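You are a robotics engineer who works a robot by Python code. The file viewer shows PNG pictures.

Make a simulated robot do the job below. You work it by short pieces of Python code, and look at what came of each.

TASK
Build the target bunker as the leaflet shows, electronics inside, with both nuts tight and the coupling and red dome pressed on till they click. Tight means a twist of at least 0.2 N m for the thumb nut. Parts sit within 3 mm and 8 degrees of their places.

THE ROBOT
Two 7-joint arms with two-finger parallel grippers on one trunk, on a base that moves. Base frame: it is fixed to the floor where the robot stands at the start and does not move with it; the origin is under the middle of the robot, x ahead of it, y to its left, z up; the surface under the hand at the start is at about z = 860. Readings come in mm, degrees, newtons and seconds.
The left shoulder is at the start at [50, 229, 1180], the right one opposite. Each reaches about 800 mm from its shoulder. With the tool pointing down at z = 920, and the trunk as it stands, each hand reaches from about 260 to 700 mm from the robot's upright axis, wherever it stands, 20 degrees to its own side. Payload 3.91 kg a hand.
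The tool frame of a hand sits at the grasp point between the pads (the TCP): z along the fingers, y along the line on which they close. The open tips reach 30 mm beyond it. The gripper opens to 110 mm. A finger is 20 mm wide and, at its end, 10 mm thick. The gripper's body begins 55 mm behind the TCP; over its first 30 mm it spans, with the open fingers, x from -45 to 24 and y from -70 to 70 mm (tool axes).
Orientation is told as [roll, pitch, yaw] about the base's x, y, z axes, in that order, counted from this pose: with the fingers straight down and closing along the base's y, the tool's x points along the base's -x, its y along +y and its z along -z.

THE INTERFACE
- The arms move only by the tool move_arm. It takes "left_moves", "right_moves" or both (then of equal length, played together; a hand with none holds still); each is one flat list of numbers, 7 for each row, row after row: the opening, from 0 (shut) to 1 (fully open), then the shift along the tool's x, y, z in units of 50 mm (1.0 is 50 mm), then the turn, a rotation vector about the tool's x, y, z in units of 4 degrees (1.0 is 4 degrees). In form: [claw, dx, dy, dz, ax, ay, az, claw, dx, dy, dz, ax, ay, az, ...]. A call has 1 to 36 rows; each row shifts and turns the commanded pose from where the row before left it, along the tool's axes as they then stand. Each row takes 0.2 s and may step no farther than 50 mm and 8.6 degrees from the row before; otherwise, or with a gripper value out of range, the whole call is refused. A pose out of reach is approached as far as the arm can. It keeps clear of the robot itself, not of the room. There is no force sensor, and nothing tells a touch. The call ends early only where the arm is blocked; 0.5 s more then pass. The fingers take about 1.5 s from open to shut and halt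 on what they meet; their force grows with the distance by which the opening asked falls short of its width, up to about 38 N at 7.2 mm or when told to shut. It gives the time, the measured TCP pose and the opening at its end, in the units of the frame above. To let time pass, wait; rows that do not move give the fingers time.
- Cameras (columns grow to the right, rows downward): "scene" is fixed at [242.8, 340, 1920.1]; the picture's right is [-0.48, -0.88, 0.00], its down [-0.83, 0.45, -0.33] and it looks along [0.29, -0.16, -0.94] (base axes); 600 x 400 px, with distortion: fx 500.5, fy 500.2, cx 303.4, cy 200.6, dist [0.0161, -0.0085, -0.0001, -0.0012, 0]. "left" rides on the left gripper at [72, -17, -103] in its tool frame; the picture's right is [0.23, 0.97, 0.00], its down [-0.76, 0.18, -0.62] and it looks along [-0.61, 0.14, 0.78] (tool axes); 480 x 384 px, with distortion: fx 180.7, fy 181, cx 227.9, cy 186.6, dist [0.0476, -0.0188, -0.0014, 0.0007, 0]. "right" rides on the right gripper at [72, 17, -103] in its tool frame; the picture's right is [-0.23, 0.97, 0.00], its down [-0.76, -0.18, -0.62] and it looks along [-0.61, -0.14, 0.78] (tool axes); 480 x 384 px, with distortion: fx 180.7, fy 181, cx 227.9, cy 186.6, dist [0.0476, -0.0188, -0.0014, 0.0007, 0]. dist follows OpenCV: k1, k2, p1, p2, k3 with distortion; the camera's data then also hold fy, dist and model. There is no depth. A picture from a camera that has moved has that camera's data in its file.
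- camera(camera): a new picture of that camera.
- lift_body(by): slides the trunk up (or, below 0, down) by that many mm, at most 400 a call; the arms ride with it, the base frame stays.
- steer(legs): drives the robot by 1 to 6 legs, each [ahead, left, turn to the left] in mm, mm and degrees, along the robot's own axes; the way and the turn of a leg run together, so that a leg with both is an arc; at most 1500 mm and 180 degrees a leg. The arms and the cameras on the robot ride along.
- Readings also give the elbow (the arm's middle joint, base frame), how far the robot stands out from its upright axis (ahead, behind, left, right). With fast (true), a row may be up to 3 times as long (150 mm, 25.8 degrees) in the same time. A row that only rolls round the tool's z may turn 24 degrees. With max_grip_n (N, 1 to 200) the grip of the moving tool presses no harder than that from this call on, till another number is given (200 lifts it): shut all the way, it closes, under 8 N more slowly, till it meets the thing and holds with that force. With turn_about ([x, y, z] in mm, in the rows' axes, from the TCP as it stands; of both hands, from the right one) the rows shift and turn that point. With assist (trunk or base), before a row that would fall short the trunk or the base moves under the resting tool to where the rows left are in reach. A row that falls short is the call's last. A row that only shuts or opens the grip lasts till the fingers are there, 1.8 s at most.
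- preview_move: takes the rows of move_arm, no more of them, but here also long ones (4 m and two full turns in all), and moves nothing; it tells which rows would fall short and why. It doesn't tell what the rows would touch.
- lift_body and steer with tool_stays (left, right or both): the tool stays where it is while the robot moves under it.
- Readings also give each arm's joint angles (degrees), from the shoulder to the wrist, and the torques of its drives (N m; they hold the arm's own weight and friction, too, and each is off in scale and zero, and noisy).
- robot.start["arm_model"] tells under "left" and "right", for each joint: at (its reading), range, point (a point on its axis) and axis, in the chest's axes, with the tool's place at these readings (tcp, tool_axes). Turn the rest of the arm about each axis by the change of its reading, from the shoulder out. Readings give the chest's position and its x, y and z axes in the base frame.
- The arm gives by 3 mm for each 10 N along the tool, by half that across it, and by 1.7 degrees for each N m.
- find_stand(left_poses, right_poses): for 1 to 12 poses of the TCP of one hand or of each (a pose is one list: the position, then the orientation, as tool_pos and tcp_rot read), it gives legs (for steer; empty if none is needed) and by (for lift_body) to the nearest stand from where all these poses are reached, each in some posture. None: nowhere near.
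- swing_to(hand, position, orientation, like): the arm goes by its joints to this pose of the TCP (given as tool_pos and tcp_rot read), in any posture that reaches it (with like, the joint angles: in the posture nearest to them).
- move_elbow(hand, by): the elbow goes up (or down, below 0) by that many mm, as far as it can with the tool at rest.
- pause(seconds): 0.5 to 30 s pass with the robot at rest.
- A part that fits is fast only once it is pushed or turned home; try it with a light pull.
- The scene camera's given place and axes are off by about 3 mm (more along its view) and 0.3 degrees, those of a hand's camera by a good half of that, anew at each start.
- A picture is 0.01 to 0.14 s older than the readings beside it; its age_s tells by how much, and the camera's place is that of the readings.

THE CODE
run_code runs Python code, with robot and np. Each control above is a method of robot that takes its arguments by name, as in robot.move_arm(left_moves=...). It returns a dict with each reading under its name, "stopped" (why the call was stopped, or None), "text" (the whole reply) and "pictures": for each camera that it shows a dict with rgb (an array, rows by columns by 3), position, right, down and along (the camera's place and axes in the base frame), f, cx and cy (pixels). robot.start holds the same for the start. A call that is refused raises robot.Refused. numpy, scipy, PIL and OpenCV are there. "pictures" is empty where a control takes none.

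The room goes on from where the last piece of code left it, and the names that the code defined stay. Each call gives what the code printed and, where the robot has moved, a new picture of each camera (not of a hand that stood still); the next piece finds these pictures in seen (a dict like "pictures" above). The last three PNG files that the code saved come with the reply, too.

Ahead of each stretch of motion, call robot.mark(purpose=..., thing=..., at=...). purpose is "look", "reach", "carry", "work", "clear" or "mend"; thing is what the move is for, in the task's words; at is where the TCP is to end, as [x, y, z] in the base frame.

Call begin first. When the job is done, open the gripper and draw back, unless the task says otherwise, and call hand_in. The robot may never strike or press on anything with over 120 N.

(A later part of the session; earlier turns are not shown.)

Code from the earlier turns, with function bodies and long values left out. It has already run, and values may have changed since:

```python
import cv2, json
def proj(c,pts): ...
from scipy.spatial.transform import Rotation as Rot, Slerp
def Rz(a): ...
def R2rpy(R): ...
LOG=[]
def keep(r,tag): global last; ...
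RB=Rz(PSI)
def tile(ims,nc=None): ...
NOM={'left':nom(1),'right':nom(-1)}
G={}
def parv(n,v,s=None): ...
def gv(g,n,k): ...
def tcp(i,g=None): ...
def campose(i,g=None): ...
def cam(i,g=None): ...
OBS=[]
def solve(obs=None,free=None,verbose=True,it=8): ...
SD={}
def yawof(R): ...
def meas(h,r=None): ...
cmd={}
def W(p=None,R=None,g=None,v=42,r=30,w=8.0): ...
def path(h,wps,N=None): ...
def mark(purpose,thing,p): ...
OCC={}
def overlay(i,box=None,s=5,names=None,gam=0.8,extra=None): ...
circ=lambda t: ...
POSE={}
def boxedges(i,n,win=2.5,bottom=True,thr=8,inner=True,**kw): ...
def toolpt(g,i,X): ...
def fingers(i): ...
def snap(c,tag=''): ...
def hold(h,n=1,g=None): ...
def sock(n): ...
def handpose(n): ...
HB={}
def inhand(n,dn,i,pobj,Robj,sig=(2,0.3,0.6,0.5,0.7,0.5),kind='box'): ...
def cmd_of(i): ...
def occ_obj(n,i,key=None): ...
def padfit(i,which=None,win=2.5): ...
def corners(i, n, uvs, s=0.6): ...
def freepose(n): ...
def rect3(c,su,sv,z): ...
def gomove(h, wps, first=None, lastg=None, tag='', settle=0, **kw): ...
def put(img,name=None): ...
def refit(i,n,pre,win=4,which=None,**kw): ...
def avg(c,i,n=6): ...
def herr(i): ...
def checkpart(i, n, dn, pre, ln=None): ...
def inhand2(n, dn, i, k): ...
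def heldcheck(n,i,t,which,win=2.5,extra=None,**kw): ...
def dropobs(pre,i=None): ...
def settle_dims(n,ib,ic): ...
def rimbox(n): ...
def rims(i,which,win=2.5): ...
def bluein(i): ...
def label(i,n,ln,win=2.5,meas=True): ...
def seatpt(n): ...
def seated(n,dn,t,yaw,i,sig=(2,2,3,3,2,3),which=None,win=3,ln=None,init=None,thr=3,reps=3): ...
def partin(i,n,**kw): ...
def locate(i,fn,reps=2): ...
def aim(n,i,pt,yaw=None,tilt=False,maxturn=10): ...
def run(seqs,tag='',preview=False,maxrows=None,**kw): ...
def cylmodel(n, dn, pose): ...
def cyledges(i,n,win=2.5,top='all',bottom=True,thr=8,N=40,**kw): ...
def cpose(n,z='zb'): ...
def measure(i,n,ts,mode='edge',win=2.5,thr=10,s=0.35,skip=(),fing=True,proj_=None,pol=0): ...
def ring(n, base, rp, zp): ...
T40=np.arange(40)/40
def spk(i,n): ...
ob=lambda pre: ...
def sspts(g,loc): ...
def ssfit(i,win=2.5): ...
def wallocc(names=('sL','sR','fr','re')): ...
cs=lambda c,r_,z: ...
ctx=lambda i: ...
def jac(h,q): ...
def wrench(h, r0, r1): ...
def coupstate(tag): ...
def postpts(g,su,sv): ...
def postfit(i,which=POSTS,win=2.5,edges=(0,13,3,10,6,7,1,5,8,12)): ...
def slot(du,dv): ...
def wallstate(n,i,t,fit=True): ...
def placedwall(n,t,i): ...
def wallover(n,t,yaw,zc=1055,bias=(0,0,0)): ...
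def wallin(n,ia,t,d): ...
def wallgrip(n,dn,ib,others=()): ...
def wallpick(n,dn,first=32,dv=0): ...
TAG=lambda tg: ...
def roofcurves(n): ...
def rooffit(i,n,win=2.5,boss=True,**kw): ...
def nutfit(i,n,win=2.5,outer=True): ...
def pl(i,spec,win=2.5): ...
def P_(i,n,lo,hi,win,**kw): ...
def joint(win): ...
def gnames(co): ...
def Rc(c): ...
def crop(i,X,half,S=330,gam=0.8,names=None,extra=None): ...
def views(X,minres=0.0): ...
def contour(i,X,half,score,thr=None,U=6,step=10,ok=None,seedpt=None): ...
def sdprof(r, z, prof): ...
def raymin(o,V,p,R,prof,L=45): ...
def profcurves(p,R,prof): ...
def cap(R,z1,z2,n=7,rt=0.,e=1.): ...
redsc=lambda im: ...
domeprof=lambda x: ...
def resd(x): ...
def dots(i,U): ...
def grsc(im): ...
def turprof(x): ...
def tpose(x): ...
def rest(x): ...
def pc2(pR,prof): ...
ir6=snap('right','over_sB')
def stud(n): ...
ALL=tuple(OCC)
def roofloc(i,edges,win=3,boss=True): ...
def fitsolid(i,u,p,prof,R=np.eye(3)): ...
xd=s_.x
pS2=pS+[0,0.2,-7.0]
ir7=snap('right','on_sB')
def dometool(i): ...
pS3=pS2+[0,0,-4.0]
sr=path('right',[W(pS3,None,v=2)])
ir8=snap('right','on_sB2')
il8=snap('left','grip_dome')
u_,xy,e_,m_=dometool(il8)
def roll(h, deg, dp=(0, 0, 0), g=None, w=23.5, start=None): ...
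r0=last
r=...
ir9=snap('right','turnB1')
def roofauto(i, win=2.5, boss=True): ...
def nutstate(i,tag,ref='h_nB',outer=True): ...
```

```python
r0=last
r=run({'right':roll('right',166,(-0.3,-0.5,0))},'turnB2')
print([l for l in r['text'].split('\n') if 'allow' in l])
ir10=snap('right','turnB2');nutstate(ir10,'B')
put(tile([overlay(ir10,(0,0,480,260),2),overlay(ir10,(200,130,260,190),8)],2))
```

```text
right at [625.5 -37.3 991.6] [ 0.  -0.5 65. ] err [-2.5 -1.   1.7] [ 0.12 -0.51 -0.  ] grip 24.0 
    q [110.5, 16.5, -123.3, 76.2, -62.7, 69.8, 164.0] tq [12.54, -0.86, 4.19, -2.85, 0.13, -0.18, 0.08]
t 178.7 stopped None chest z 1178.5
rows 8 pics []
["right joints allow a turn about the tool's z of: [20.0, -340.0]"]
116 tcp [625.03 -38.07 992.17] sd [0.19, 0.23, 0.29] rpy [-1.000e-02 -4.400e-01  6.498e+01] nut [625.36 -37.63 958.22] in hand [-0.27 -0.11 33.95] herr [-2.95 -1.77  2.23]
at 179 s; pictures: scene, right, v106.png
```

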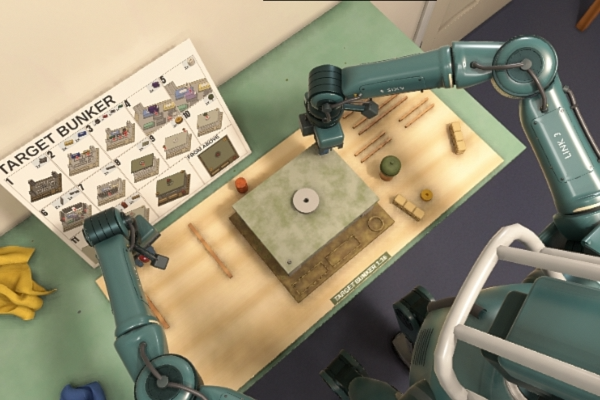

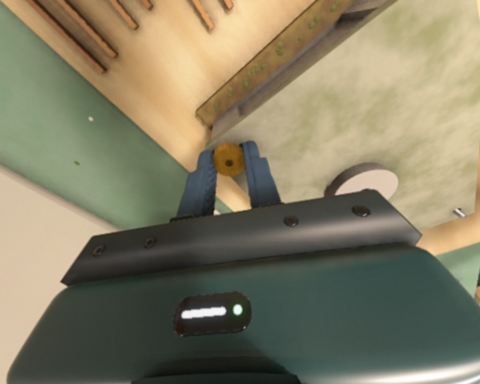

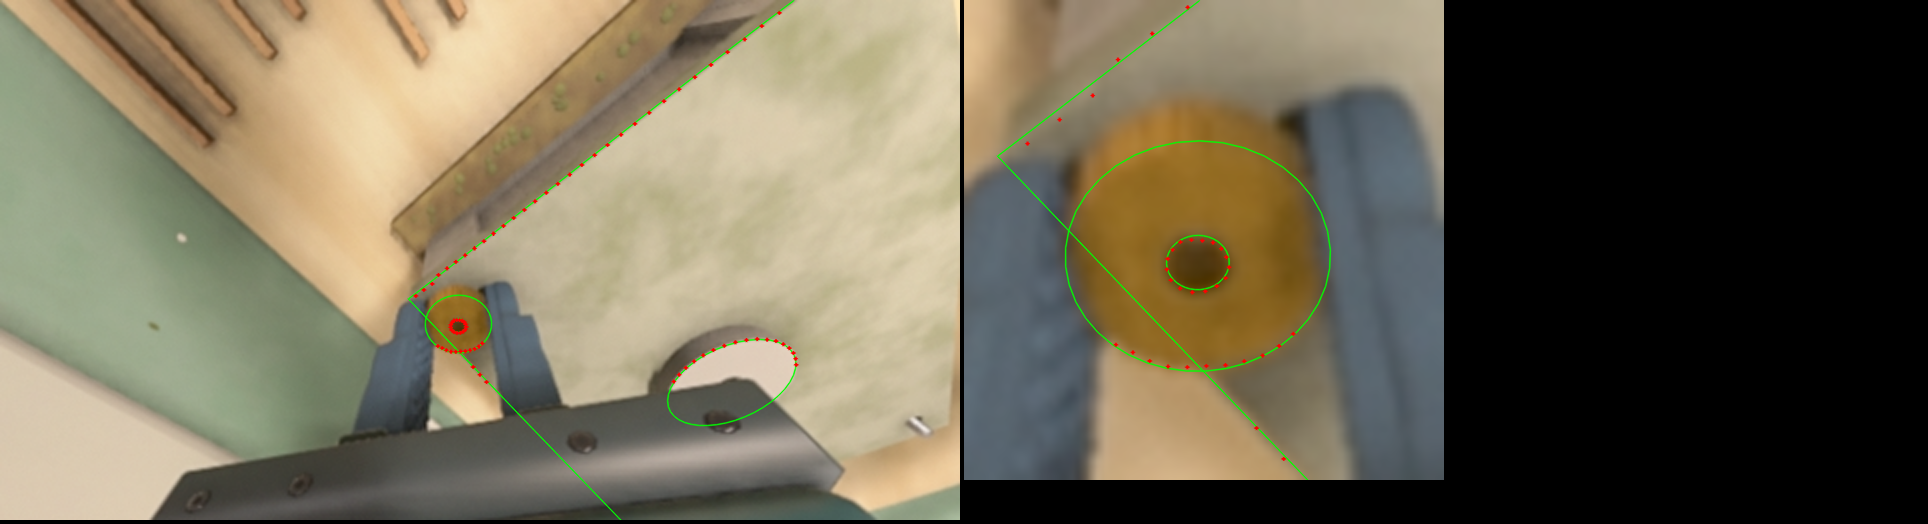

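```python
def stroke(h,back,fwd,dz0=0.,dxy=(0,0),pitch=1.0,tag='stroke',grip=20,gopen=34):
    p,R,g=cmd[h];s=[(p,R,gopen/110)]
    s+=roll(h,-back,(dxy[0],dxy[1],dz0),start=s[-1]);s+=[(s[-1][0],s[-1][1],0.)]
    if fwd: s+=roll(h,fwd,(0,0,-pitch*fwd/360),start=s[-1])
    assert len(s)<=36,len(s)
    r=run({h:s},tag,max_grip_n=grip);print([l for l in r['text'].split('\n') if 'allow' in l and h in l]);return r
r=stroke('right',330,330,dz0=1.2,dxy=(0,0))
i_=snap('right','strokeB2');nutstate(i_,'B')
put(tile([overlay(i_,(0,0,480,260),2),overlay(i_,(200,130,260,190),8)],2))
```

```text
right at [625.1 -38.  991. ] [ 0.1 -0.6 65.1] err [-2.8 -1.7  0.8] [ 0.26 -0.46  0.1 ] grip 24.8 
    q [110.5, 16.7, -123.5, 76.4, -62.6, 69.6, 163.8] tq [14.1, -0.44, 5.1, -3.0, 0.19, -0.18, 0.06]
t 186.7 stopped None chest z 1178.6
rows 32 pics []
["right joints allow a turn about the tool's z of: [20.0, -340.0]"]
117 tcp [624.45 -38.88 990.52] sd [0.19, 0.21, 0.27] rpy [ 0.07 -0.51 65.13] nut [624.89 -37.89 957.72] in hand [-7.900e-01 -2.000e-02  3.281e+01] herr [-3.53 -2.58  0.3 ]
at 187 s; pictures: scene, v107.png
```

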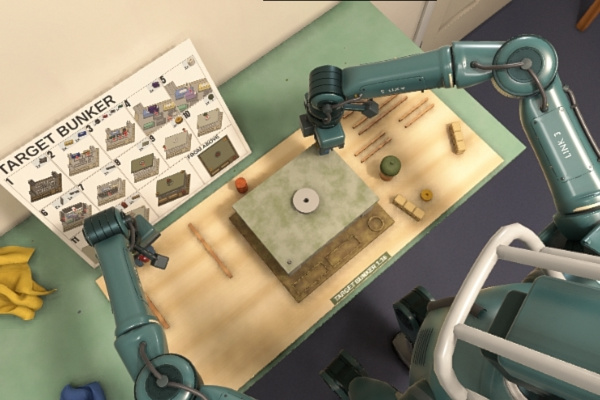

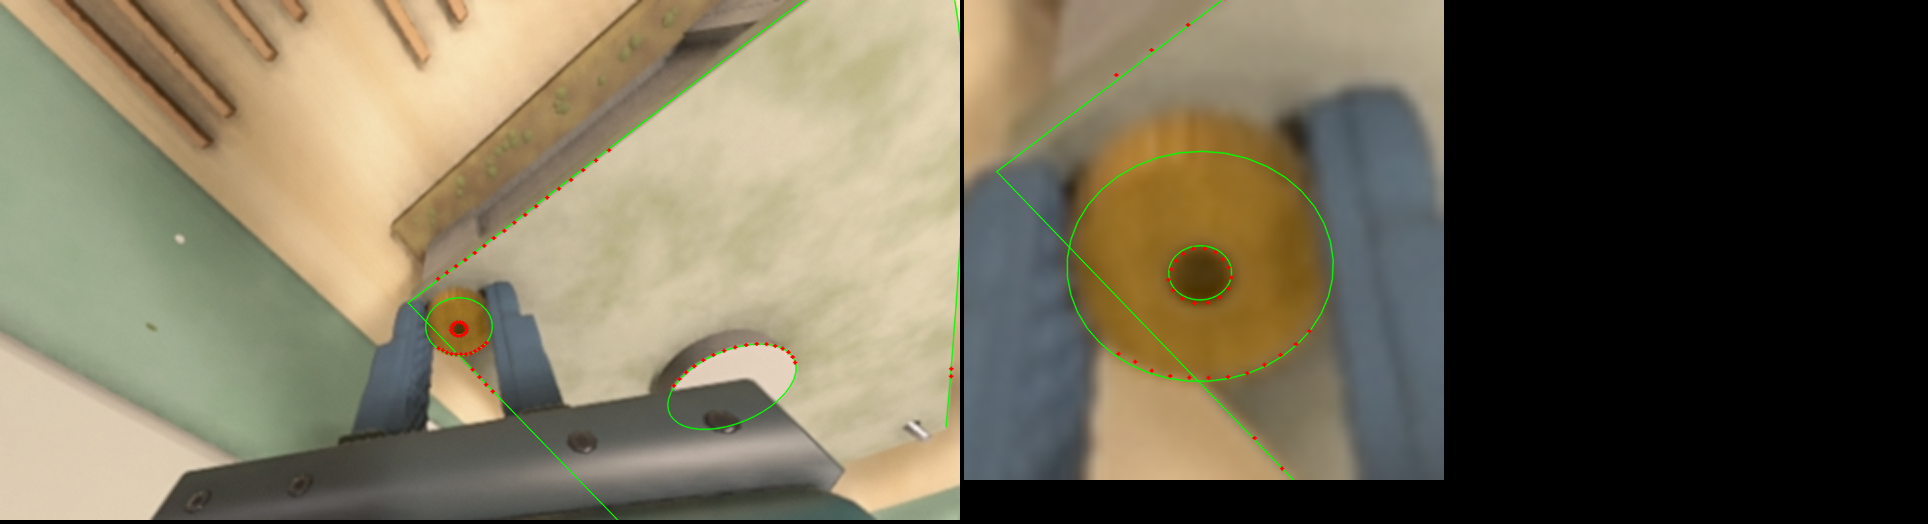

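```python
r=stroke('right',335,335,dz0=0.2,dxy=(0.2,0.3))
i_=snap('right','strokeB3');nutstate(i_,'B')
put(tile([overlay(i_,(0,0,480,260),2),overlay(i_,(200,130,260,190),8)],2))
```

```text
right at [625.5 -37.2 989. ] [ 0.  -0.4 65.1] err [-2.7 -1.2 -0.5] [ 0.03 -0.47  0.1 ] grip 24.3 
    q [109.9, 16.6, -122.9, 76.2, -63.5, 69.9, 164.2] tq [15.04, 0.23, 5.09, -2.73, -0.01, -0.13, 0.05]
t 195.3 stopped None chest z 1180.8
rows 34 pics []
["right joints allow a turn about the tool's z of: [20.0, -340.0]"]
118 tcp [624.93 -38.38 989.  ] sd [0.18, 0.22, 0.28] rpy [ 2.000e-02 -3.300e-01  6.504e+01] nut [625.38 -37.58 956.45] in hand [-0.73 -0.09 32.55] herr [-3.25 -2.39 -0.49]
at 195 s; pictures: scene, v108.png
```

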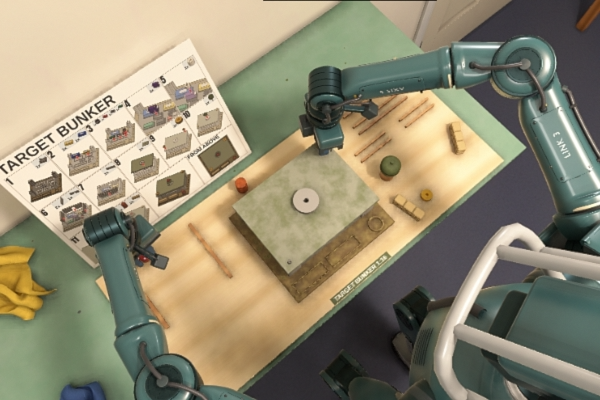

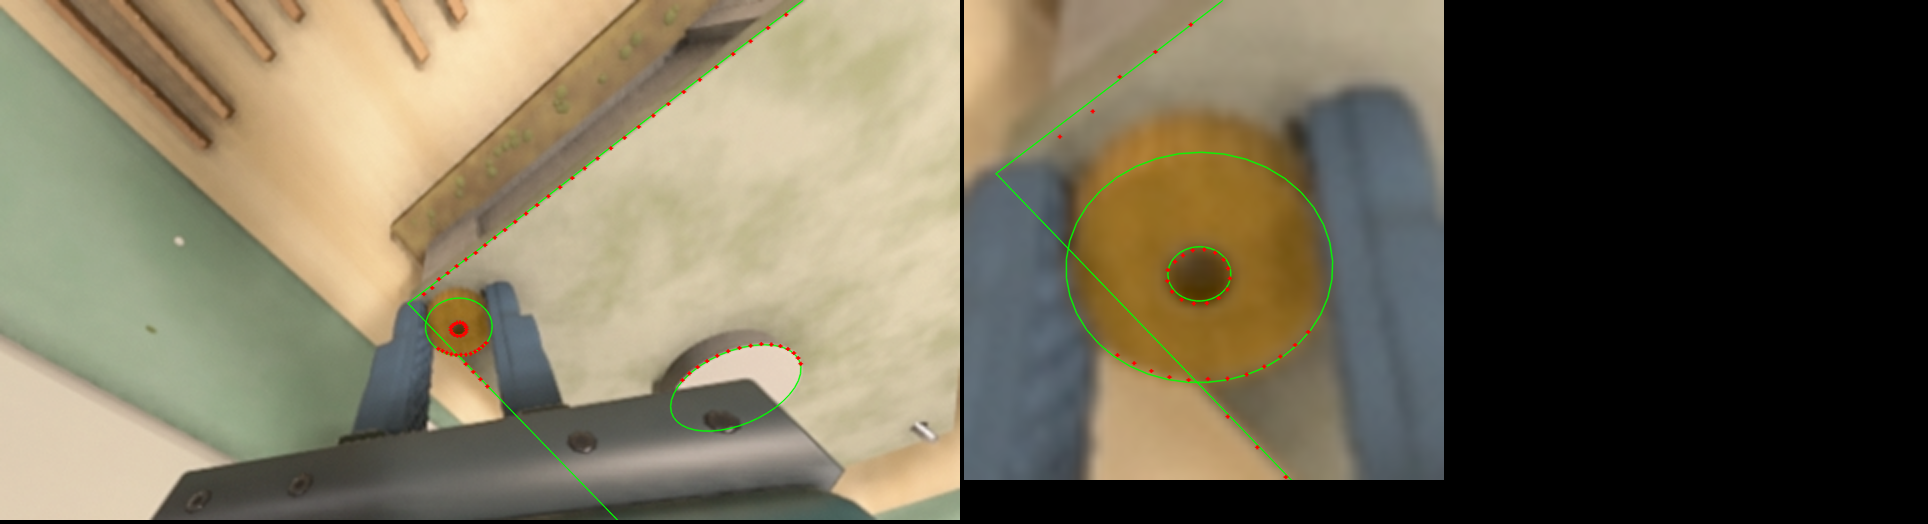

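```python
r=stroke('right',335,335,dz0=0.0,pitch=1.2)
i_=snap('right','strokeB4');nutstate(i_,'B');print(meas('left')[0],r['left_grip_width'])
put(tile([overlay(i_,(0,0,480,260),2),overlay(i_,(200,130,260,190),8)],2))
```

```text
right at [626.1 -37.6 987.8] [ 0.1 -0.2 65.2] err [-2.  -1.6 -0.6] [-0.11 -0.29  0.2 ] grip 24.8 
    q [108.9, 16.9, -122.0, 76.1, -64.6, 70.3, 164.4] tq [14.46, -0.42, 4.78, -2.47, 0.1, 0.0, 0.11]
t 203.8 stopped None chest z 1183.1
rows 34 pics []
["right joints allow a turn about the tool's z of: [20.0, -340.0]"]
119 tcp [624.95 -38.42 987.71] sd [0.19, 0.22, 0.29] rpy [ 0.12 -0.23 65.24] nut [625.34 -37.65 955.22] in hand [-0.74 -0.09 32.5 ] herr [-3.22 -2.43 -0.67]
[695.9713766  387.21666151 900.        ] 22.8
at 204 s; pictures: scene, v109.png
```

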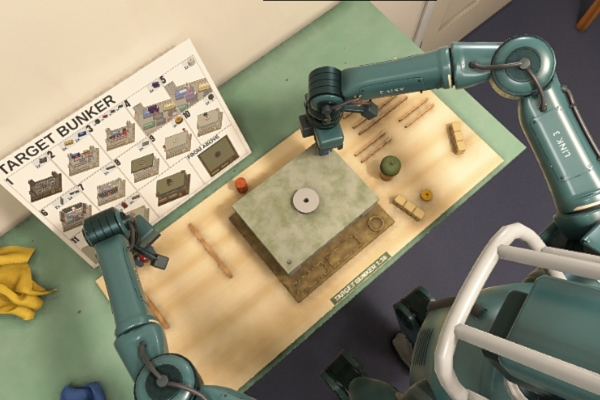

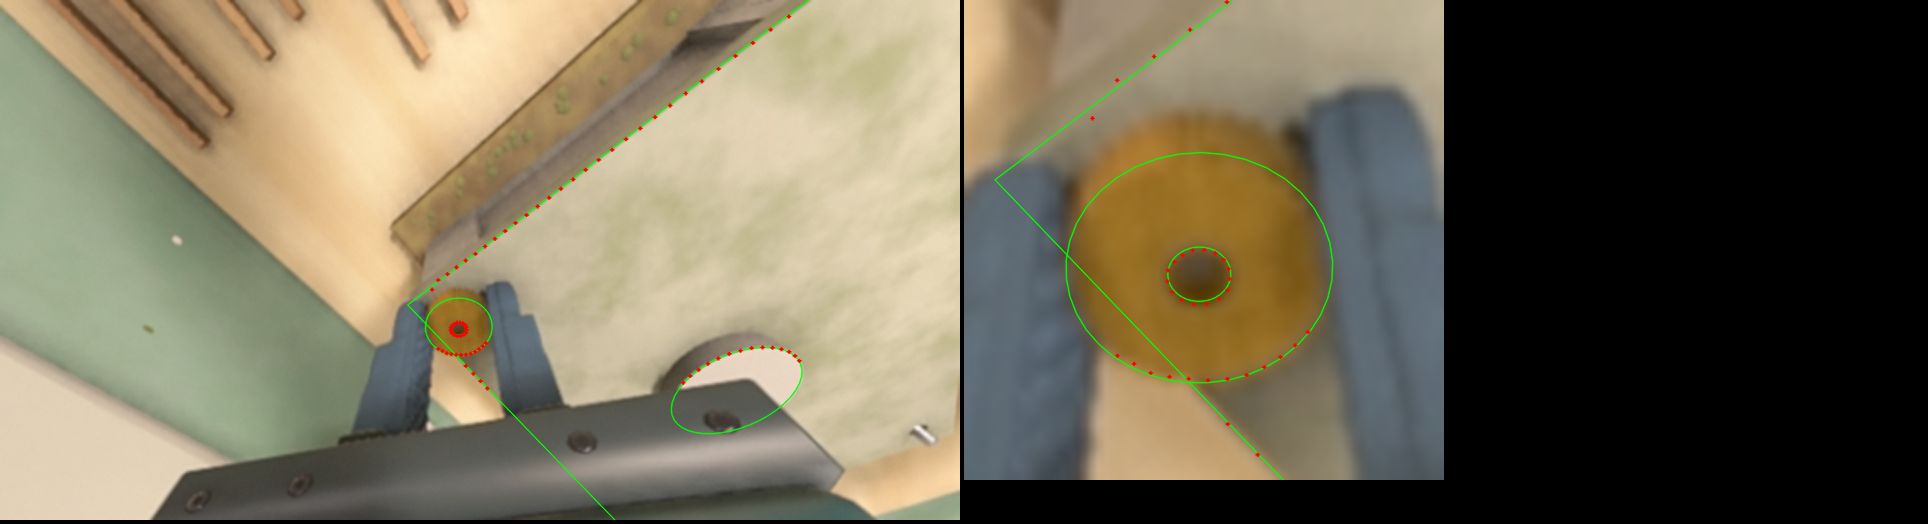

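```python
r=stroke('right',335,170,dz0=0.3,pitch=1.0)
def tq7(h,r=None): return (r or last)[h+'_joint torques'][6]
def lagyaw(h): return np.degrees(Rot.from_matrix(meas(h)[1]@cmd[h][1].T).as_rotvec())[2]
print(tq7('right'),lagyaw('right'))
if tq7('right')<0.25:
    r=run({'right':roll('right',165,(0,0,-0.4))},'turn');print(tq7('right'),lagyaw('right'))
i_=snap('right','strokeB5');nutstate(i_,'B')
put(tile([overlay(i_,(0,0,480,260),2),overlay(i_,(200,130,260,190),8)],2))
```

```text
right at [626.5 -37.1 987.4] [ 1.000e-01  0.000e+00 -1.299e+02] err [-1.7 -1.1 -0.8] [-0.39 -0.38  0.1 ] grip 24.7 
    q [100.5, 20.5, -107.2, 75.9, -77.0, 79.6, 2.6] tq [13.97, -0.94, 5.45, -1.32, 0.44, 0.23, 0.21]
t 210.6 stopped None chest z 1179.0
rows 27 pics []
["right joints allow a turn about the tool's z of: [180.0, -170.0]"]
0.21 0.09994692172414542
right at [626.  -37.7 987.3] [ 0.1 -0.3 65.3] err [-2.2 -1.7 -0.5] [-0.01 -0.34  0.3 ] grip 24.7 
    q [108.2, 17.4, -120.6, 76.2, -65.8, 71.2, 164.8] tq [12.46, -1.05, 4.44, -2.38, 0.22, 0.25, 0.03]
t 212.7 stopped None chest z 1181.2
rows 8 pics []
0.03 0.2993343653741097
120 tcp [624.98 -38.47 987.21] sd [0.19, 0.22, 0.29] rpy [ 0.14 -0.28 65.27] nut [625.32 -37.73 955.06] in hand [-0.66 -0.07 32.16] herr [-3.2  -2.48 -0.6 ]
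at 213 s; pictures: scene, v110.png
```

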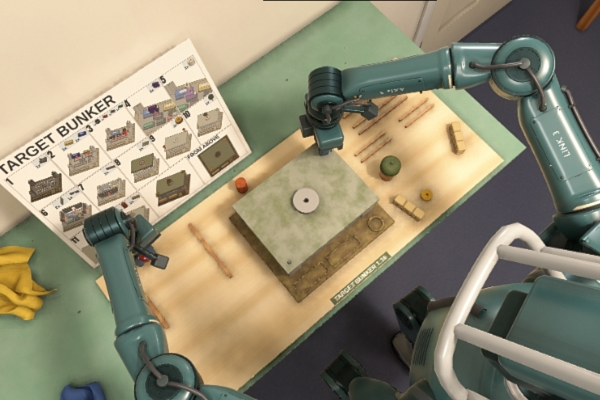

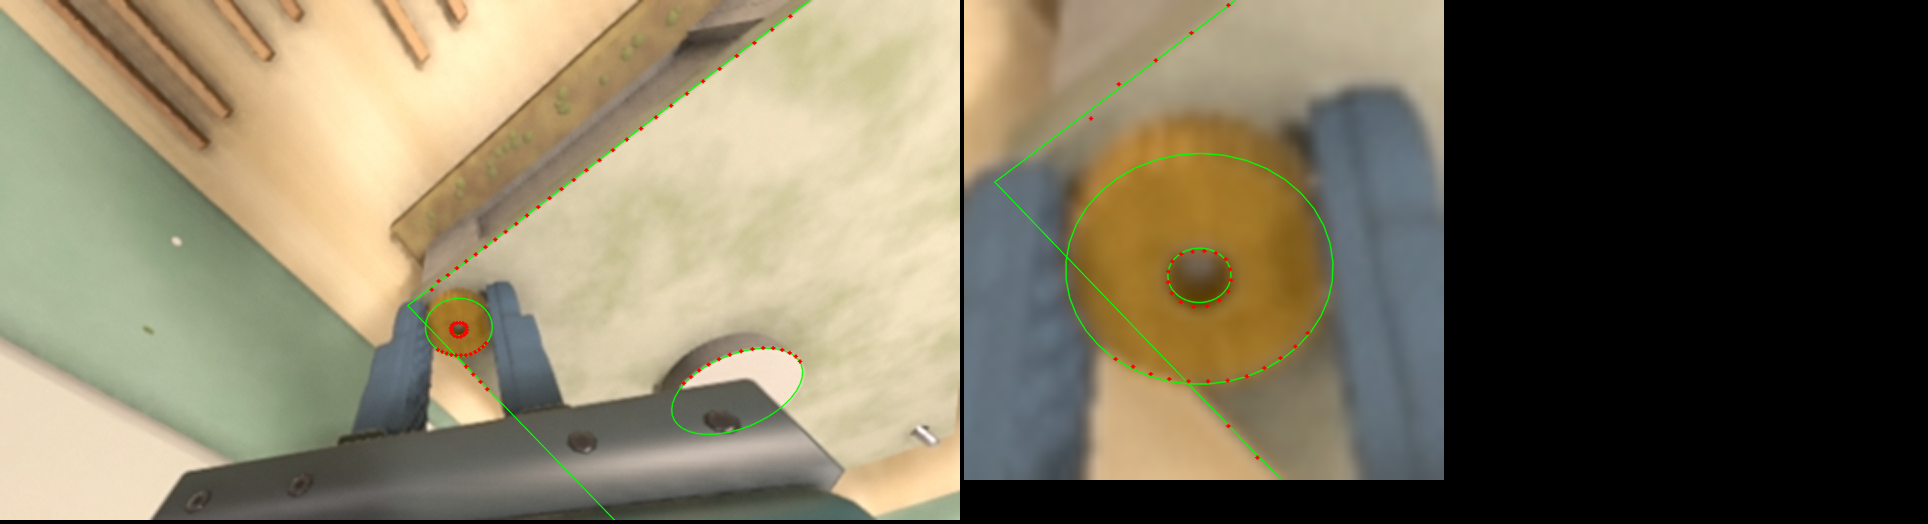

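```python
import matplotlib
def holeprof(i,n):
    p,R=POSE[n][0](G,i);top=p+R@[0,0,G['d_nut1']];c=cam(i);d=top-c['position'];d[2]=0;d/=np.linalg.norm(d);e=np.cross([0,0,1],d)
    s=np.arange(-16,16.01,0.5);out=[]
    for k in (-0.7,0,0.7):
        uv=proj(c,top+s[:,None]*d+k*e).astype(np.float32);out.append(cv2.remap(c['rgb'].astype(np.float32),uv[None,:,0],uv[None,:,1],cv2.INTER_CUBIC)[0])
    return s,np.mean(out,0)
for i in range(116,121):
    s,pr=holeprof(i,f'nB_{i}');print(i,pr[24:41,2].round(0))
def raw(i,box,s,gam=1): x0,y0,x1,y1=box;return cv2.resize((255*(LOG[i]['rgb'][y0:y1,x0:x1]/255.)**gam).astype(np.uint8),None,fx=s,fy=s,interpolation=cv2.INTER_CUBIC)
put(tile([raw(i,(208,138,250,182),9,0.7) for i in range(116,121)],5))
```

```text
Traceback (most recent call last):
  File "code122", line 1, in <module>
    import matplotlib
ModuleNotFoundError: No module named 'matplotlib'
at 213 s; pictures: none, as the robot has not moved
```

```python
def holeprof(i,n):
    p,R=POSE[n][0](G,i);top=p+R@[0,0,G['d_nut1']];c=cam(i);d=top-c['position'];d[2]=0;d/=np.linalg.norm(d);e=np.cross([0,0,1],d)
    s=np.arange(-16,16.01,0.5);out=[]
    for k in (-0.7,0,0.7):
        uv=proj(c,top+s[:,None]*d+k*e).astype(np.float32);out.append(cv2.remap(c['rgb'].astype(np.float32),uv[None,:,0],uv[None,:,1],cv2.INTER_CUBIC)[0])
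    return s,np.mean(out,0)
for i in range(116,121):
    s,pr=holeprof(i,f'nB_{i}');print(i,pr[24:41,2].round(0))
def rawc(i,box,s,gam=1): x0,y0,x1,y1=box;return cv2.resize((255*(LOG[i]['rgb'][y0:y1,x0:x1]/255.)**gam).astype(np.uint8),None,fx=s,fy=s,interpolation=cv2.INTER_CUBIC)
put(tile([rawc(i,(208,138,250,182),9,0.7) for i in range(116,121)],5))
```

```text
116 [31. 32. 31. 25. 19. 15. 11. 10.  9.  8.  6.  3. -0.  0.  5. 13. 20.]
117 [27. 25. 20. 13.  8.  6.  7.  8.  9.  8.  6.  3.  0. -1.  1. 11. 22.]
118 [29. 30. 28. 24. 22. 20. 18. 16. 13.  9.  7.  3.  0. -1.  3. 14. 24.]
119 [31. 34. 34. 33. 33. 33. 33. 30. 24. 18. 13.  6.  2.  0.  4. 14. 22.]
120 [36. 43. 47. 52. 55. 57. 57. 49. 38. 27. 17. 10.  5.  1.  4. 11. 20.]
at 213 s; pictures: v111.png
```

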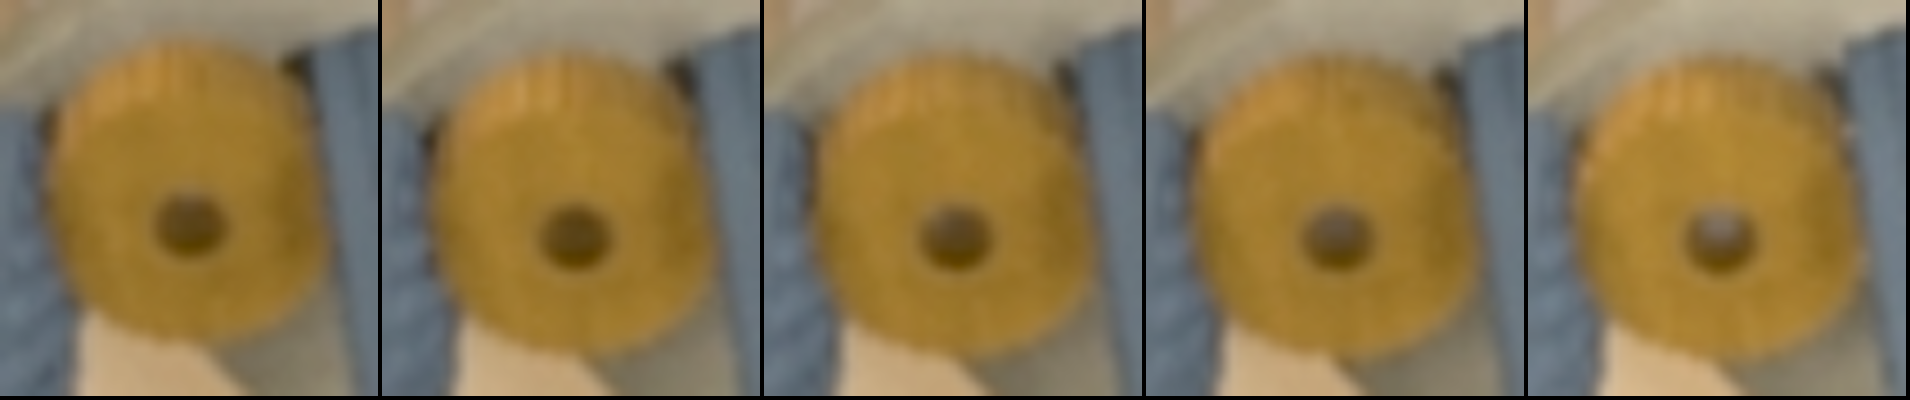

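```python
s=hold('right',1,0)+roll('right',10,w=5)
r=run({'right':s},'twist',max_grip_n=200);print(tq7('right'),lagyaw('right'))
i_=snap('right','twistB');put(tile([rawc(i,(198,130,262,190),9,0.7) for i in (120,i_)],5))
```

```text
right at [626.4 -37.2 987.3] [ 0.1 -0.4 55.7] err [-1.8 -1.2 -0.5] [ 0.06 -0.45  0.7 ] grip 24.6 
    q [111.8, 15.0, -127.1, 76.1, -59.6, 67.2, 172.2] tq [12.97, -0.4, 3.59, -2.28, 0.19, 0.25, 0.31]
t 213.9 stopped None chest z 1181.4
rows 4 pics []
0.31 0.69891266420826
at 214 s; pictures: scene, right, v112.png
```

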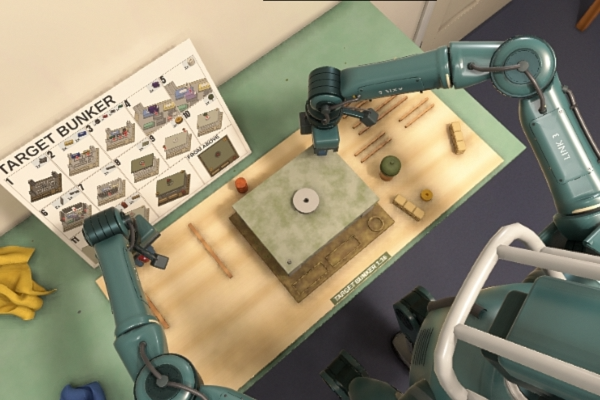

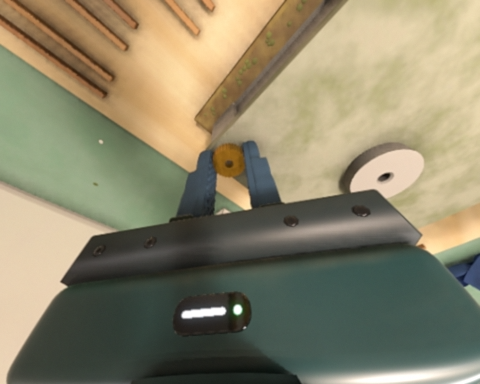

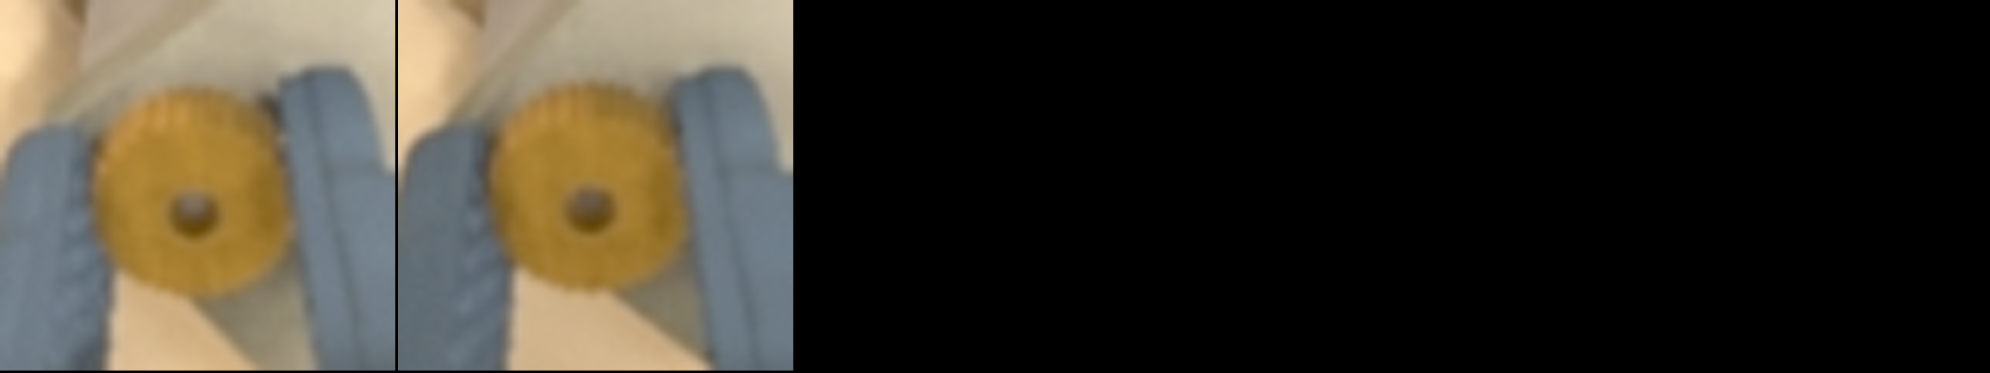

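```python
p,R,g=cmd['right'];s=[(p,R,34/110)];s+=roll('right',-70,start=s[-1]);s+=[(s[-1][0],s[-1][1],0.)];s+=roll('right',20,w=8,start=s[-1])
r=run({'right':s},'twist',max_grip_n=200);print(tq7('right'),lagyaw('right'))
i1=snap('right','twistB')
if tq7('right')<0.5:
    r=run({'right':roll('right',20,w=8)},'twist');print(tq7('right'),lagyaw('right'))
i2=snap('right','twistB');i3=snap('scene','twistB')
put(tile([rawc(i,(198,130,262,190),9,0.7) for i in (i1,i2)],5))
put(tile([overlay(i,(210,130,410,310),4,names=[f'plate_t{k}' for k in range(4)]+[f'roofI_t{k}' for k in range(4)]) for i in (i3,)],2))
```

```text
right at [625.8 -37.6 987.3] [  0.    0.  105.5] err [-2.4 -1.6 -0.5] [-0.33 -0.3   0.5 ] grip 24.7 
    q [108.6, 17.0, -121.5, 76.0, -65.1, 70.7, 124.3] tq [13.48, 0.32, 4.36, -2.4, 0.1, -0.1, 0.28]
t 216.9 stopped None chest z 1181.9
rows 10 pics []
0.28 0.49999747547414
right at [625.9 -37.6 987.3] [ 0.  -0.1 85.6] err [-2.3 -1.6 -0.5] [-0.23 -0.31  0.6 ] grip 24.0 
    q [109.7, 16.5, -123.4, 76.2, -63.3, 69.4, 143.6] tq [13.48, -0.22, 4.02, -2.32, 0.09, -0.09, 0.3]
t 218.0 stopped None chest z 1181.9
rows 4 pics []
0.3 0.5997118380329233
at 218 s; pictures: scene, right, v113.png, v114.png
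```

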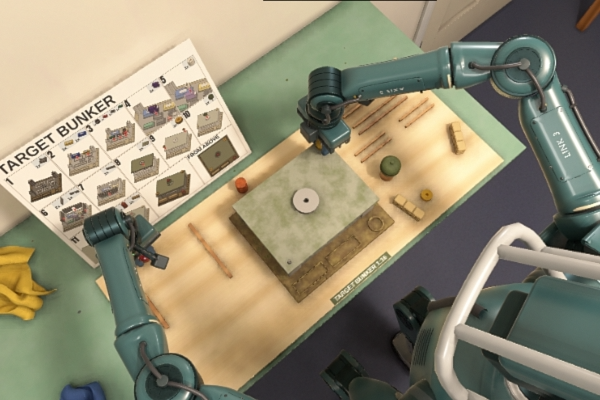

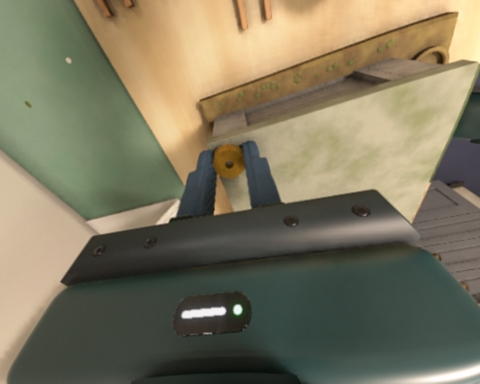

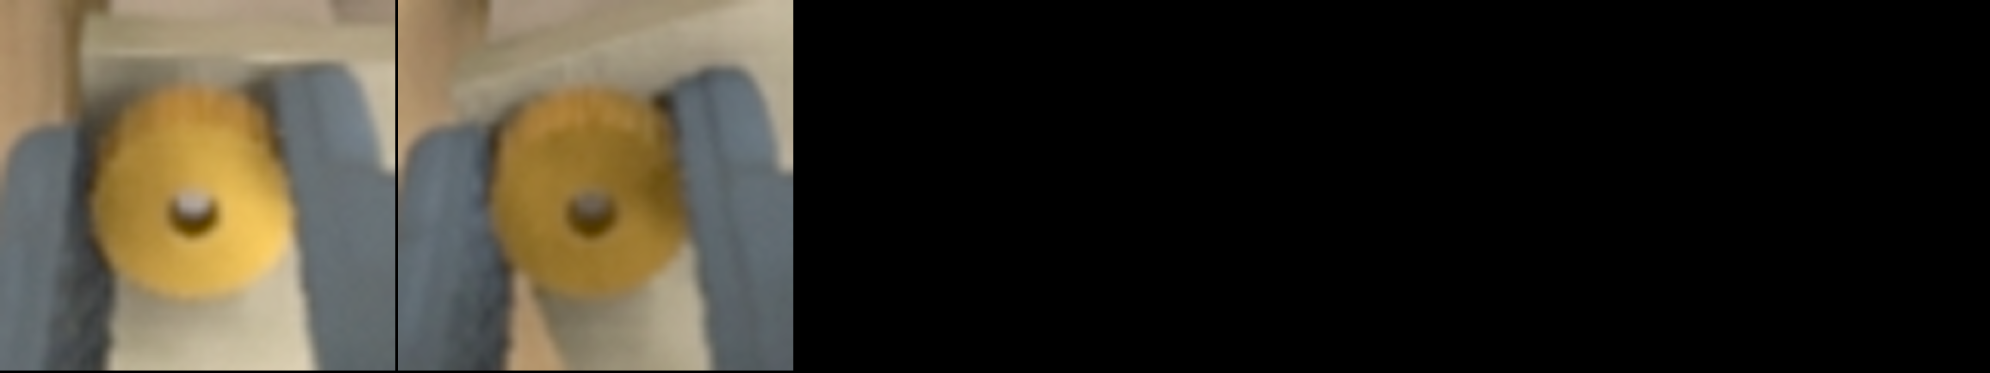

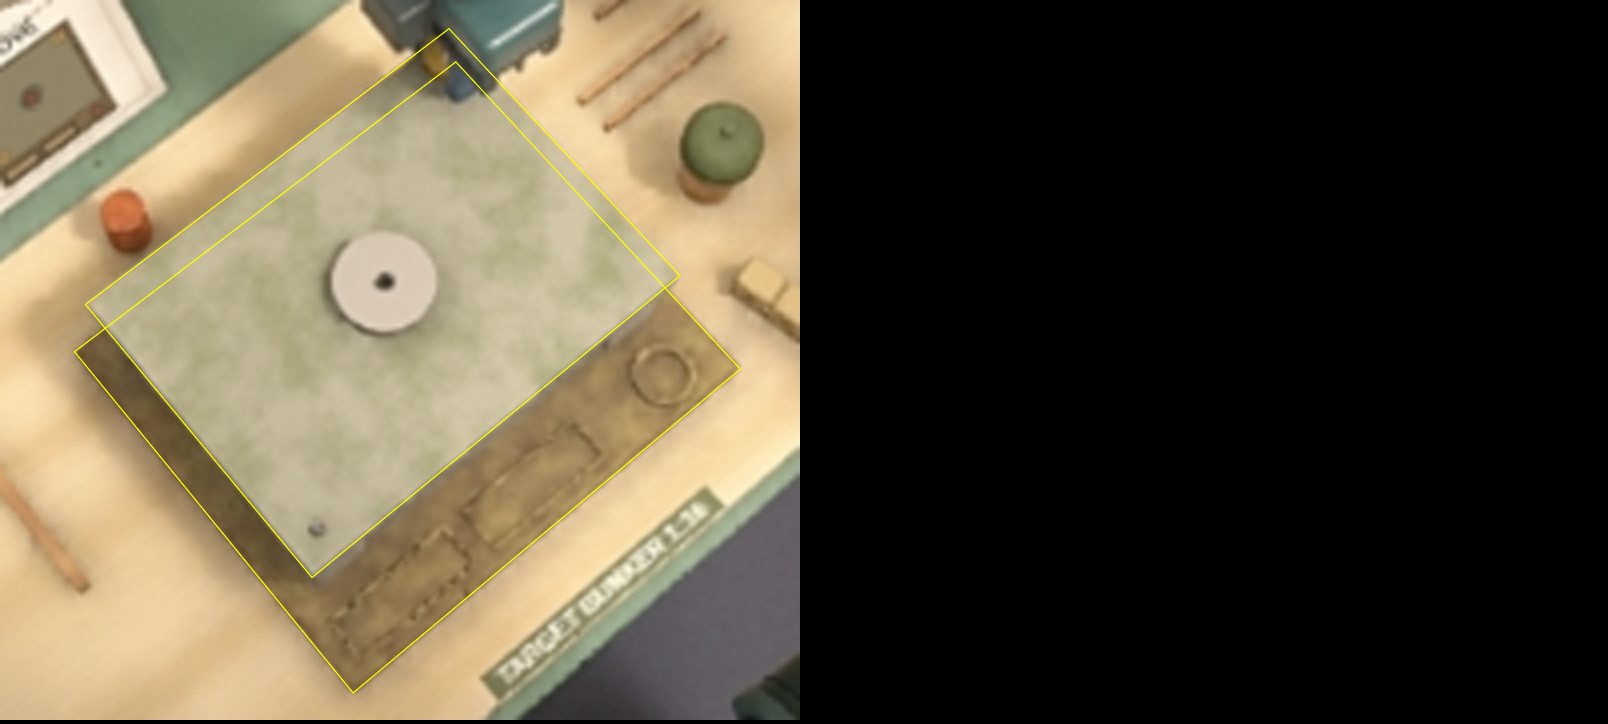

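```python
for k in range(2):
    r=robot.pause(seconds=0.5);keep(r,'pause');print(r['time'],r['right_joint torques'],lagyaw('right'),r['right_joint angles'][6],r['right_grip_width'])
```

```text
218.5 [13.12, 0.13, 4.49, -2.31, 0.13, -0.04, 0.11] 0.2989881257911309 143.8 24.0
219.0 [12.73, -0.41, 4.6, -2.81, 0.24, 0.21, 0.02] 0.2989881257911309 143.9 24.0
at 219 s; pictures: scene
```

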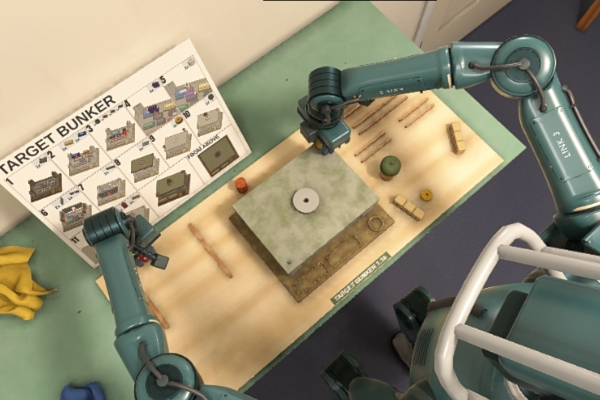

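```python
p,R,g=cmd['right'];y0=yawof(R);print(y0)
tot=(15-(y0-360));print(tot)
pA=np.array([G['t_nA0']+2.6,G['t_nA1']+0.8,922.0]);print(pA)
mark('clear','thumb nut',p+[0,0,24])
s=[(p,R,38/110)];cmd_=list(cmd['right']);cmd['right']=[p,R,38/110]
s+=path('right',[W(p+[0,0,26],R@Rz(-20),38,v=20,r=10,w=22),W([520,-110,1008],R@Rz(-tot*0.52),40,v=45,r=40,w=22),W([pA[0]+8,pA[1],975],R@Rz(-tot*0.92),40,v=45,r=25,w=22),W(pA,R@Rz(-tot),40,v=30,w=22)])
cmd['right']=cmd_
for q in s: print(q[0].round(0),round(yawof(q[1])),end=' | ')
mark('reach','thumb nut',pA)
r=run({'right':s},'pre_nA',maxrows=24)
iA=snap('right','pre_nA')
def nutlie(i,tag):
    n=f'n{tag}L{i}';parv('c_'+n,gv(G,'t_n'+tag,2),[5,5]);cylmodel(n,'d_nut',cpose('c_'+n))
    for rep in range(3):
        nutfit(i,n,3.5 if rep==0 else 2.2);solve(obs=[o for o in OBS if o['i']==i and o['n'].startswith(n)],free=['c_'+n],verbose=False)
    X=POSE[n][0](G,i)[0];pt,Rt=tcp(i);print('nut',X.round(2),'tcp',pt.round(2),'in tool',(Rt.T@(X-pt)).round(2));return X
XA=nutlie(iA,'A');put(overlay(iA,(120,40,360,230),5))
```

```text
84.99913485927146
290.00086514072854
[ 415.31305171 -163.41617762  922.        ]
[628. -36. 988.] 85 | [628. -36. 997.] 92 | [ 623.  -39. 1013.] 110 | [ 606.  -51. 1013.] 131 | [ 589.  -63. 1012.] 153 | [ 571.  -75. 1011.] 174 | [ 554.  -87. 1010.] -165 | [ 536.  -98. 1008.] -144 | [ 519. -110. 1005.] -123 | [ 501. -120. 1001.] -102 | [ 484. -130.  996.] -81 | [ 466. -140.  990.] -60 | [ 449. -149.  984.] -38 | [ 433. -158.  976.] -17 | [ 421. -163.  956.] 0 | [ 417. -163.  933.] 10 | [ 415. -163.  922.] 15 | Traceback (most recent call last):
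  File "code127", line 10, in <module>
    r=run({'right':s},'pre_nA',maxrows=24)
  File "code55", line 19, in run
    r=_run(seqs,tag,False,**kw)
  File "code13", line 51, in run
    r=robot.move_arm(**{h+'_moves':rows(h,s[a:a+36]) for h,s in seqs.items()},**kw)
Refused: row 3 steps farther than a row can; nothing moved
at 219 s; pictures: scene
```

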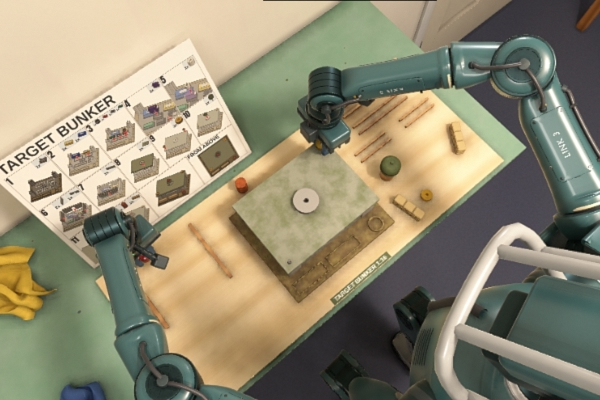

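```python
def freepath(h,wps,first=None):
    c0=list(cmd[h]);s=[]
    if first is not None: s=[(c0[0],c0[1],first/110)];cmd[h]=[c0[0],c0[1],first/110]
    s+=path(h,wps);cmd[h]=c0;return s
def showpath(s): print(' | '.join(f'{q[0].round(0)} {round(yawof(q[1]))} g{q[2]*110:.0f}' for q in s))
s=freepath('right',[W(p+[0,0,30],R@Rz(-30),38,v=13,r=7,w=22),W([520,-110,1008],R@Rz(-tot*0.54),40,v=45,r=40,w=22),W([pA[0]+8,pA[1],975],R@Rz(-tot*0.92),40,v=45,r=25,w=22),W(pA,R@Rz(-tot),40,v=24,w=22)],38)
showpath(s)
mark('reach','thumb nut',pA)
r=run({'right':s},'pre_nA',maxrows=24,fast=True)
iA=snap('right','pre_nA')
def nutlie(i,tag):
    n=f'n{tag}L{i}';parv('c_'+n,gv(G,'t_n'+tag,2),[5,5]);cylmodel(n,'d_nut',cpose('c_'+n))
    for rep in range(3):
        nutfit(i,n,3.5 if rep==0 else 2.2);solve(obs=[o for o in OBS if o['i']==i and o['n'].startswith(n)],free=['c_'+n],verbose=False)
    X=POSE[n][0](G,i)[0];pt,Rt=tcp(i);print('nut',X.round(2),'tcp',pt.round(2),'in tool',(Rt.T@(X-pt)).round(2));return X
XA=nutlie(iA,'A');put(overlay(iA,(120,40,360,230),5))
```

```text
[628. -36. 988.] 85 g38 | [628. -36. 994.] 91 g38 | [ 628.  -36. 1007.] 104 g38 | [ 624.  -39. 1017.] 120 g38 | [ 606.  -51. 1016.] 141 g38 | [ 588.  -63. 1014.] 162 g39 | [ 570.  -76. 1013.] -177 g39 | [ 552.  -88. 1011.] -156 g39 | [ 534. -100. 1009.] -135 g40 | [ 516. -112. 1005.] -114 g40 | [ 497. -122. 1000.] -93 g40 | [ 479. -133.  994.] -71 g40 | [ 460. -143.  988.] -50 g40 | [ 442. -153.  981.] -29 g40 | [ 427. -161.  970.] -8 g40 | [ 419. -163.  949.] 3 g40 | [ 417. -163.  931.] 11 g40 | [ 415. -163.  922.] 15 g40
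right at [ 413.9 -165.2  919.5] [ 0.5  0.1 15.2] err [-1.4 -1.8 -2.5] [ 0.13 -0.07  0.2 ] grip 39.0 
    q [103.0, 60.2, -120.1, 132.1, -97.5, 71.5, -123.9] tq [8.12, -2.42, 4.76, 0.07, 0.03, 0.03, 0.13]
t 223.3 stopped None chest z 1178.5
rows 18 pics []
nut [ 413.29 -162.95  867.22] tcp [ 413.26 -165.17  919.35] in tool [-0.74  1.61 52.15]
at 223 s; pictures: scene, right, v115.png
```

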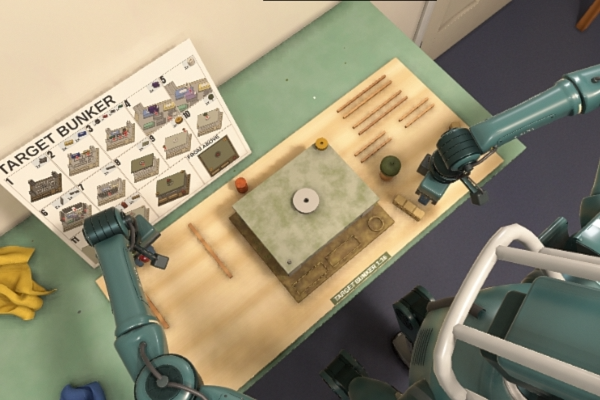

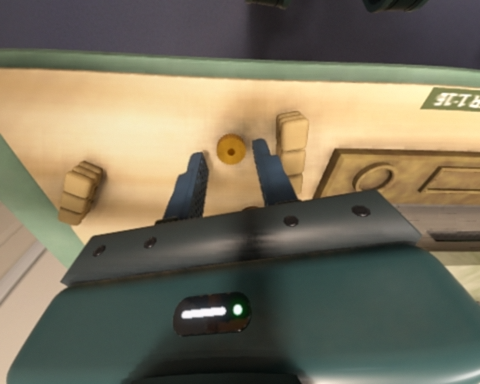

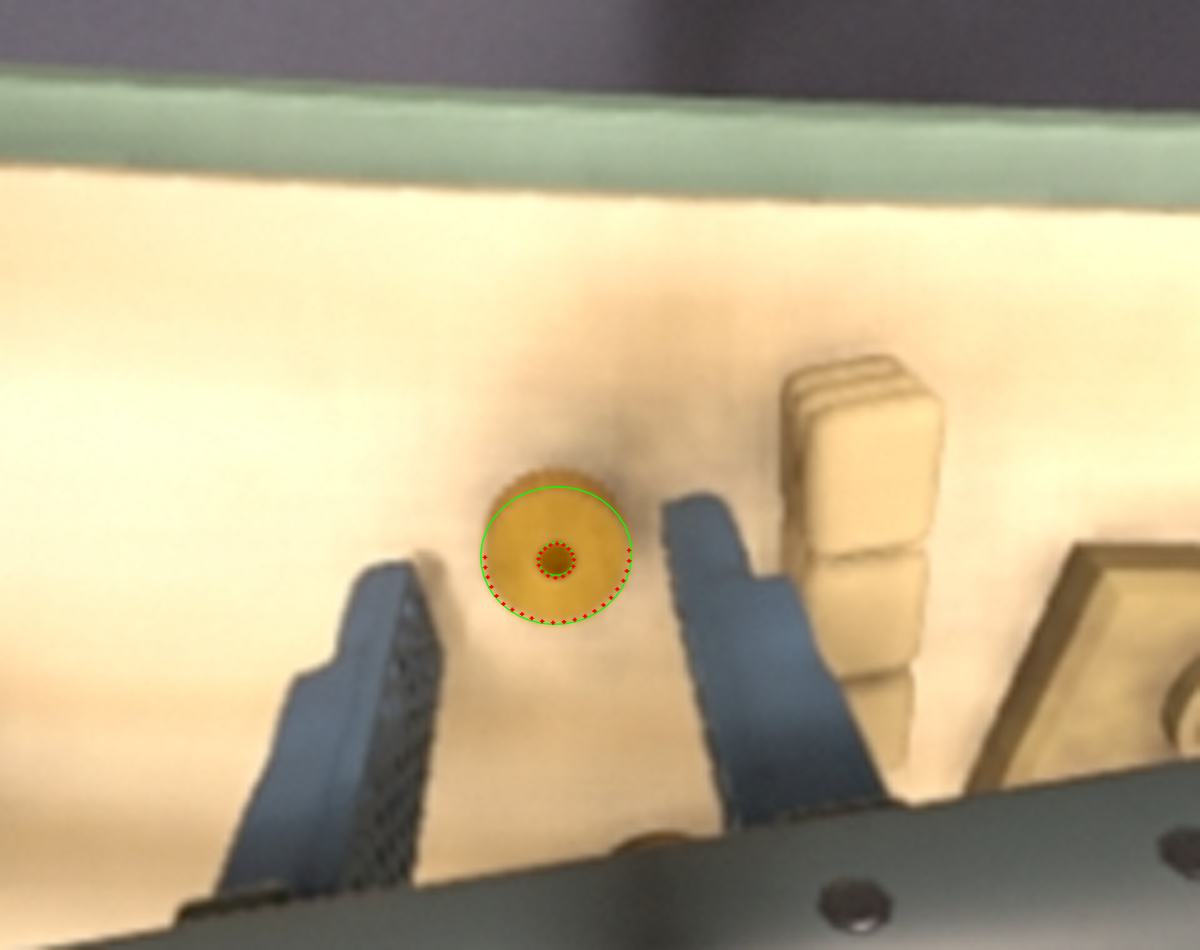

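```python
rc=robot.camera(camera='right');print(rc['text'][:600]);print({k:v for k,v in rc['pictures']['right'].items() if k not in('rgb',)});print(LOG[iA]['position'],LOG[iA]['tp'])
d=LOG[iA];pp,M=NOM['right'];R2=Rc(d).T@M;print(RB.T@(np.array(d['position'])-R2@pp))
```

```text
taken
{'position': array([ 364.8, -101.1, 1023. ]), 'right': array([-0.2264,  0.974 ,  0.0103]), 'down': array([0.7662, 0.1716, 0.6193]), 'along': array([ 0.6015,  0.1481, -0.785 ]), 'f': 180.7, 'cx': 227.9, 'cy': 186.6, 'fy': 181.0, 'dist': array([ 0.0476, -0.0188, -0.0014,  0.0007,  0.    ]), 'model': 'radial', 'age_s': 0.055}
[ 364.8 -101.1 1023. ] [437.8 -83.2 919.5]
[ 412.63285832 -165.13637502  919.2082089 ]
at 223 s; pictures: none, as the robot has not moved
```

```python
pA2=cmd['right'][0]+[0.2,1.8,0];pA2[2]=901.2
r=gomove('right',[W(pA2,None,38,v=10)],tag='at_nA')
iA2=snap('right','at_nA');XA=nutlie(iA2,'A');put(overlay(iA2,(170,100,310,210),6))
```

```text
right at [ 412.6 -163.4  900.1] [ 0.4  0.1 15.1] err [-2.9 -1.8 -1.1] [ 0.03 -0.1   0.1 ] grip 39.0 
    q [99.8, 58.8, -121.1, 130.8, -101.0, 69.3, -122.5] tq [7.41, -1.94, 4.28, 0.45, -0.11, -0.2, 0.1]
t 224.4 stopped None chest z 1178.5
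rows 4 pics []
nut [ 413.52 -163.6   867.22] tcp [ 412.85 -163.7   899.62] in tool [-0.74 -0.33 32.4 ]
at 224 s; pictures: scene, right, v116.png
```

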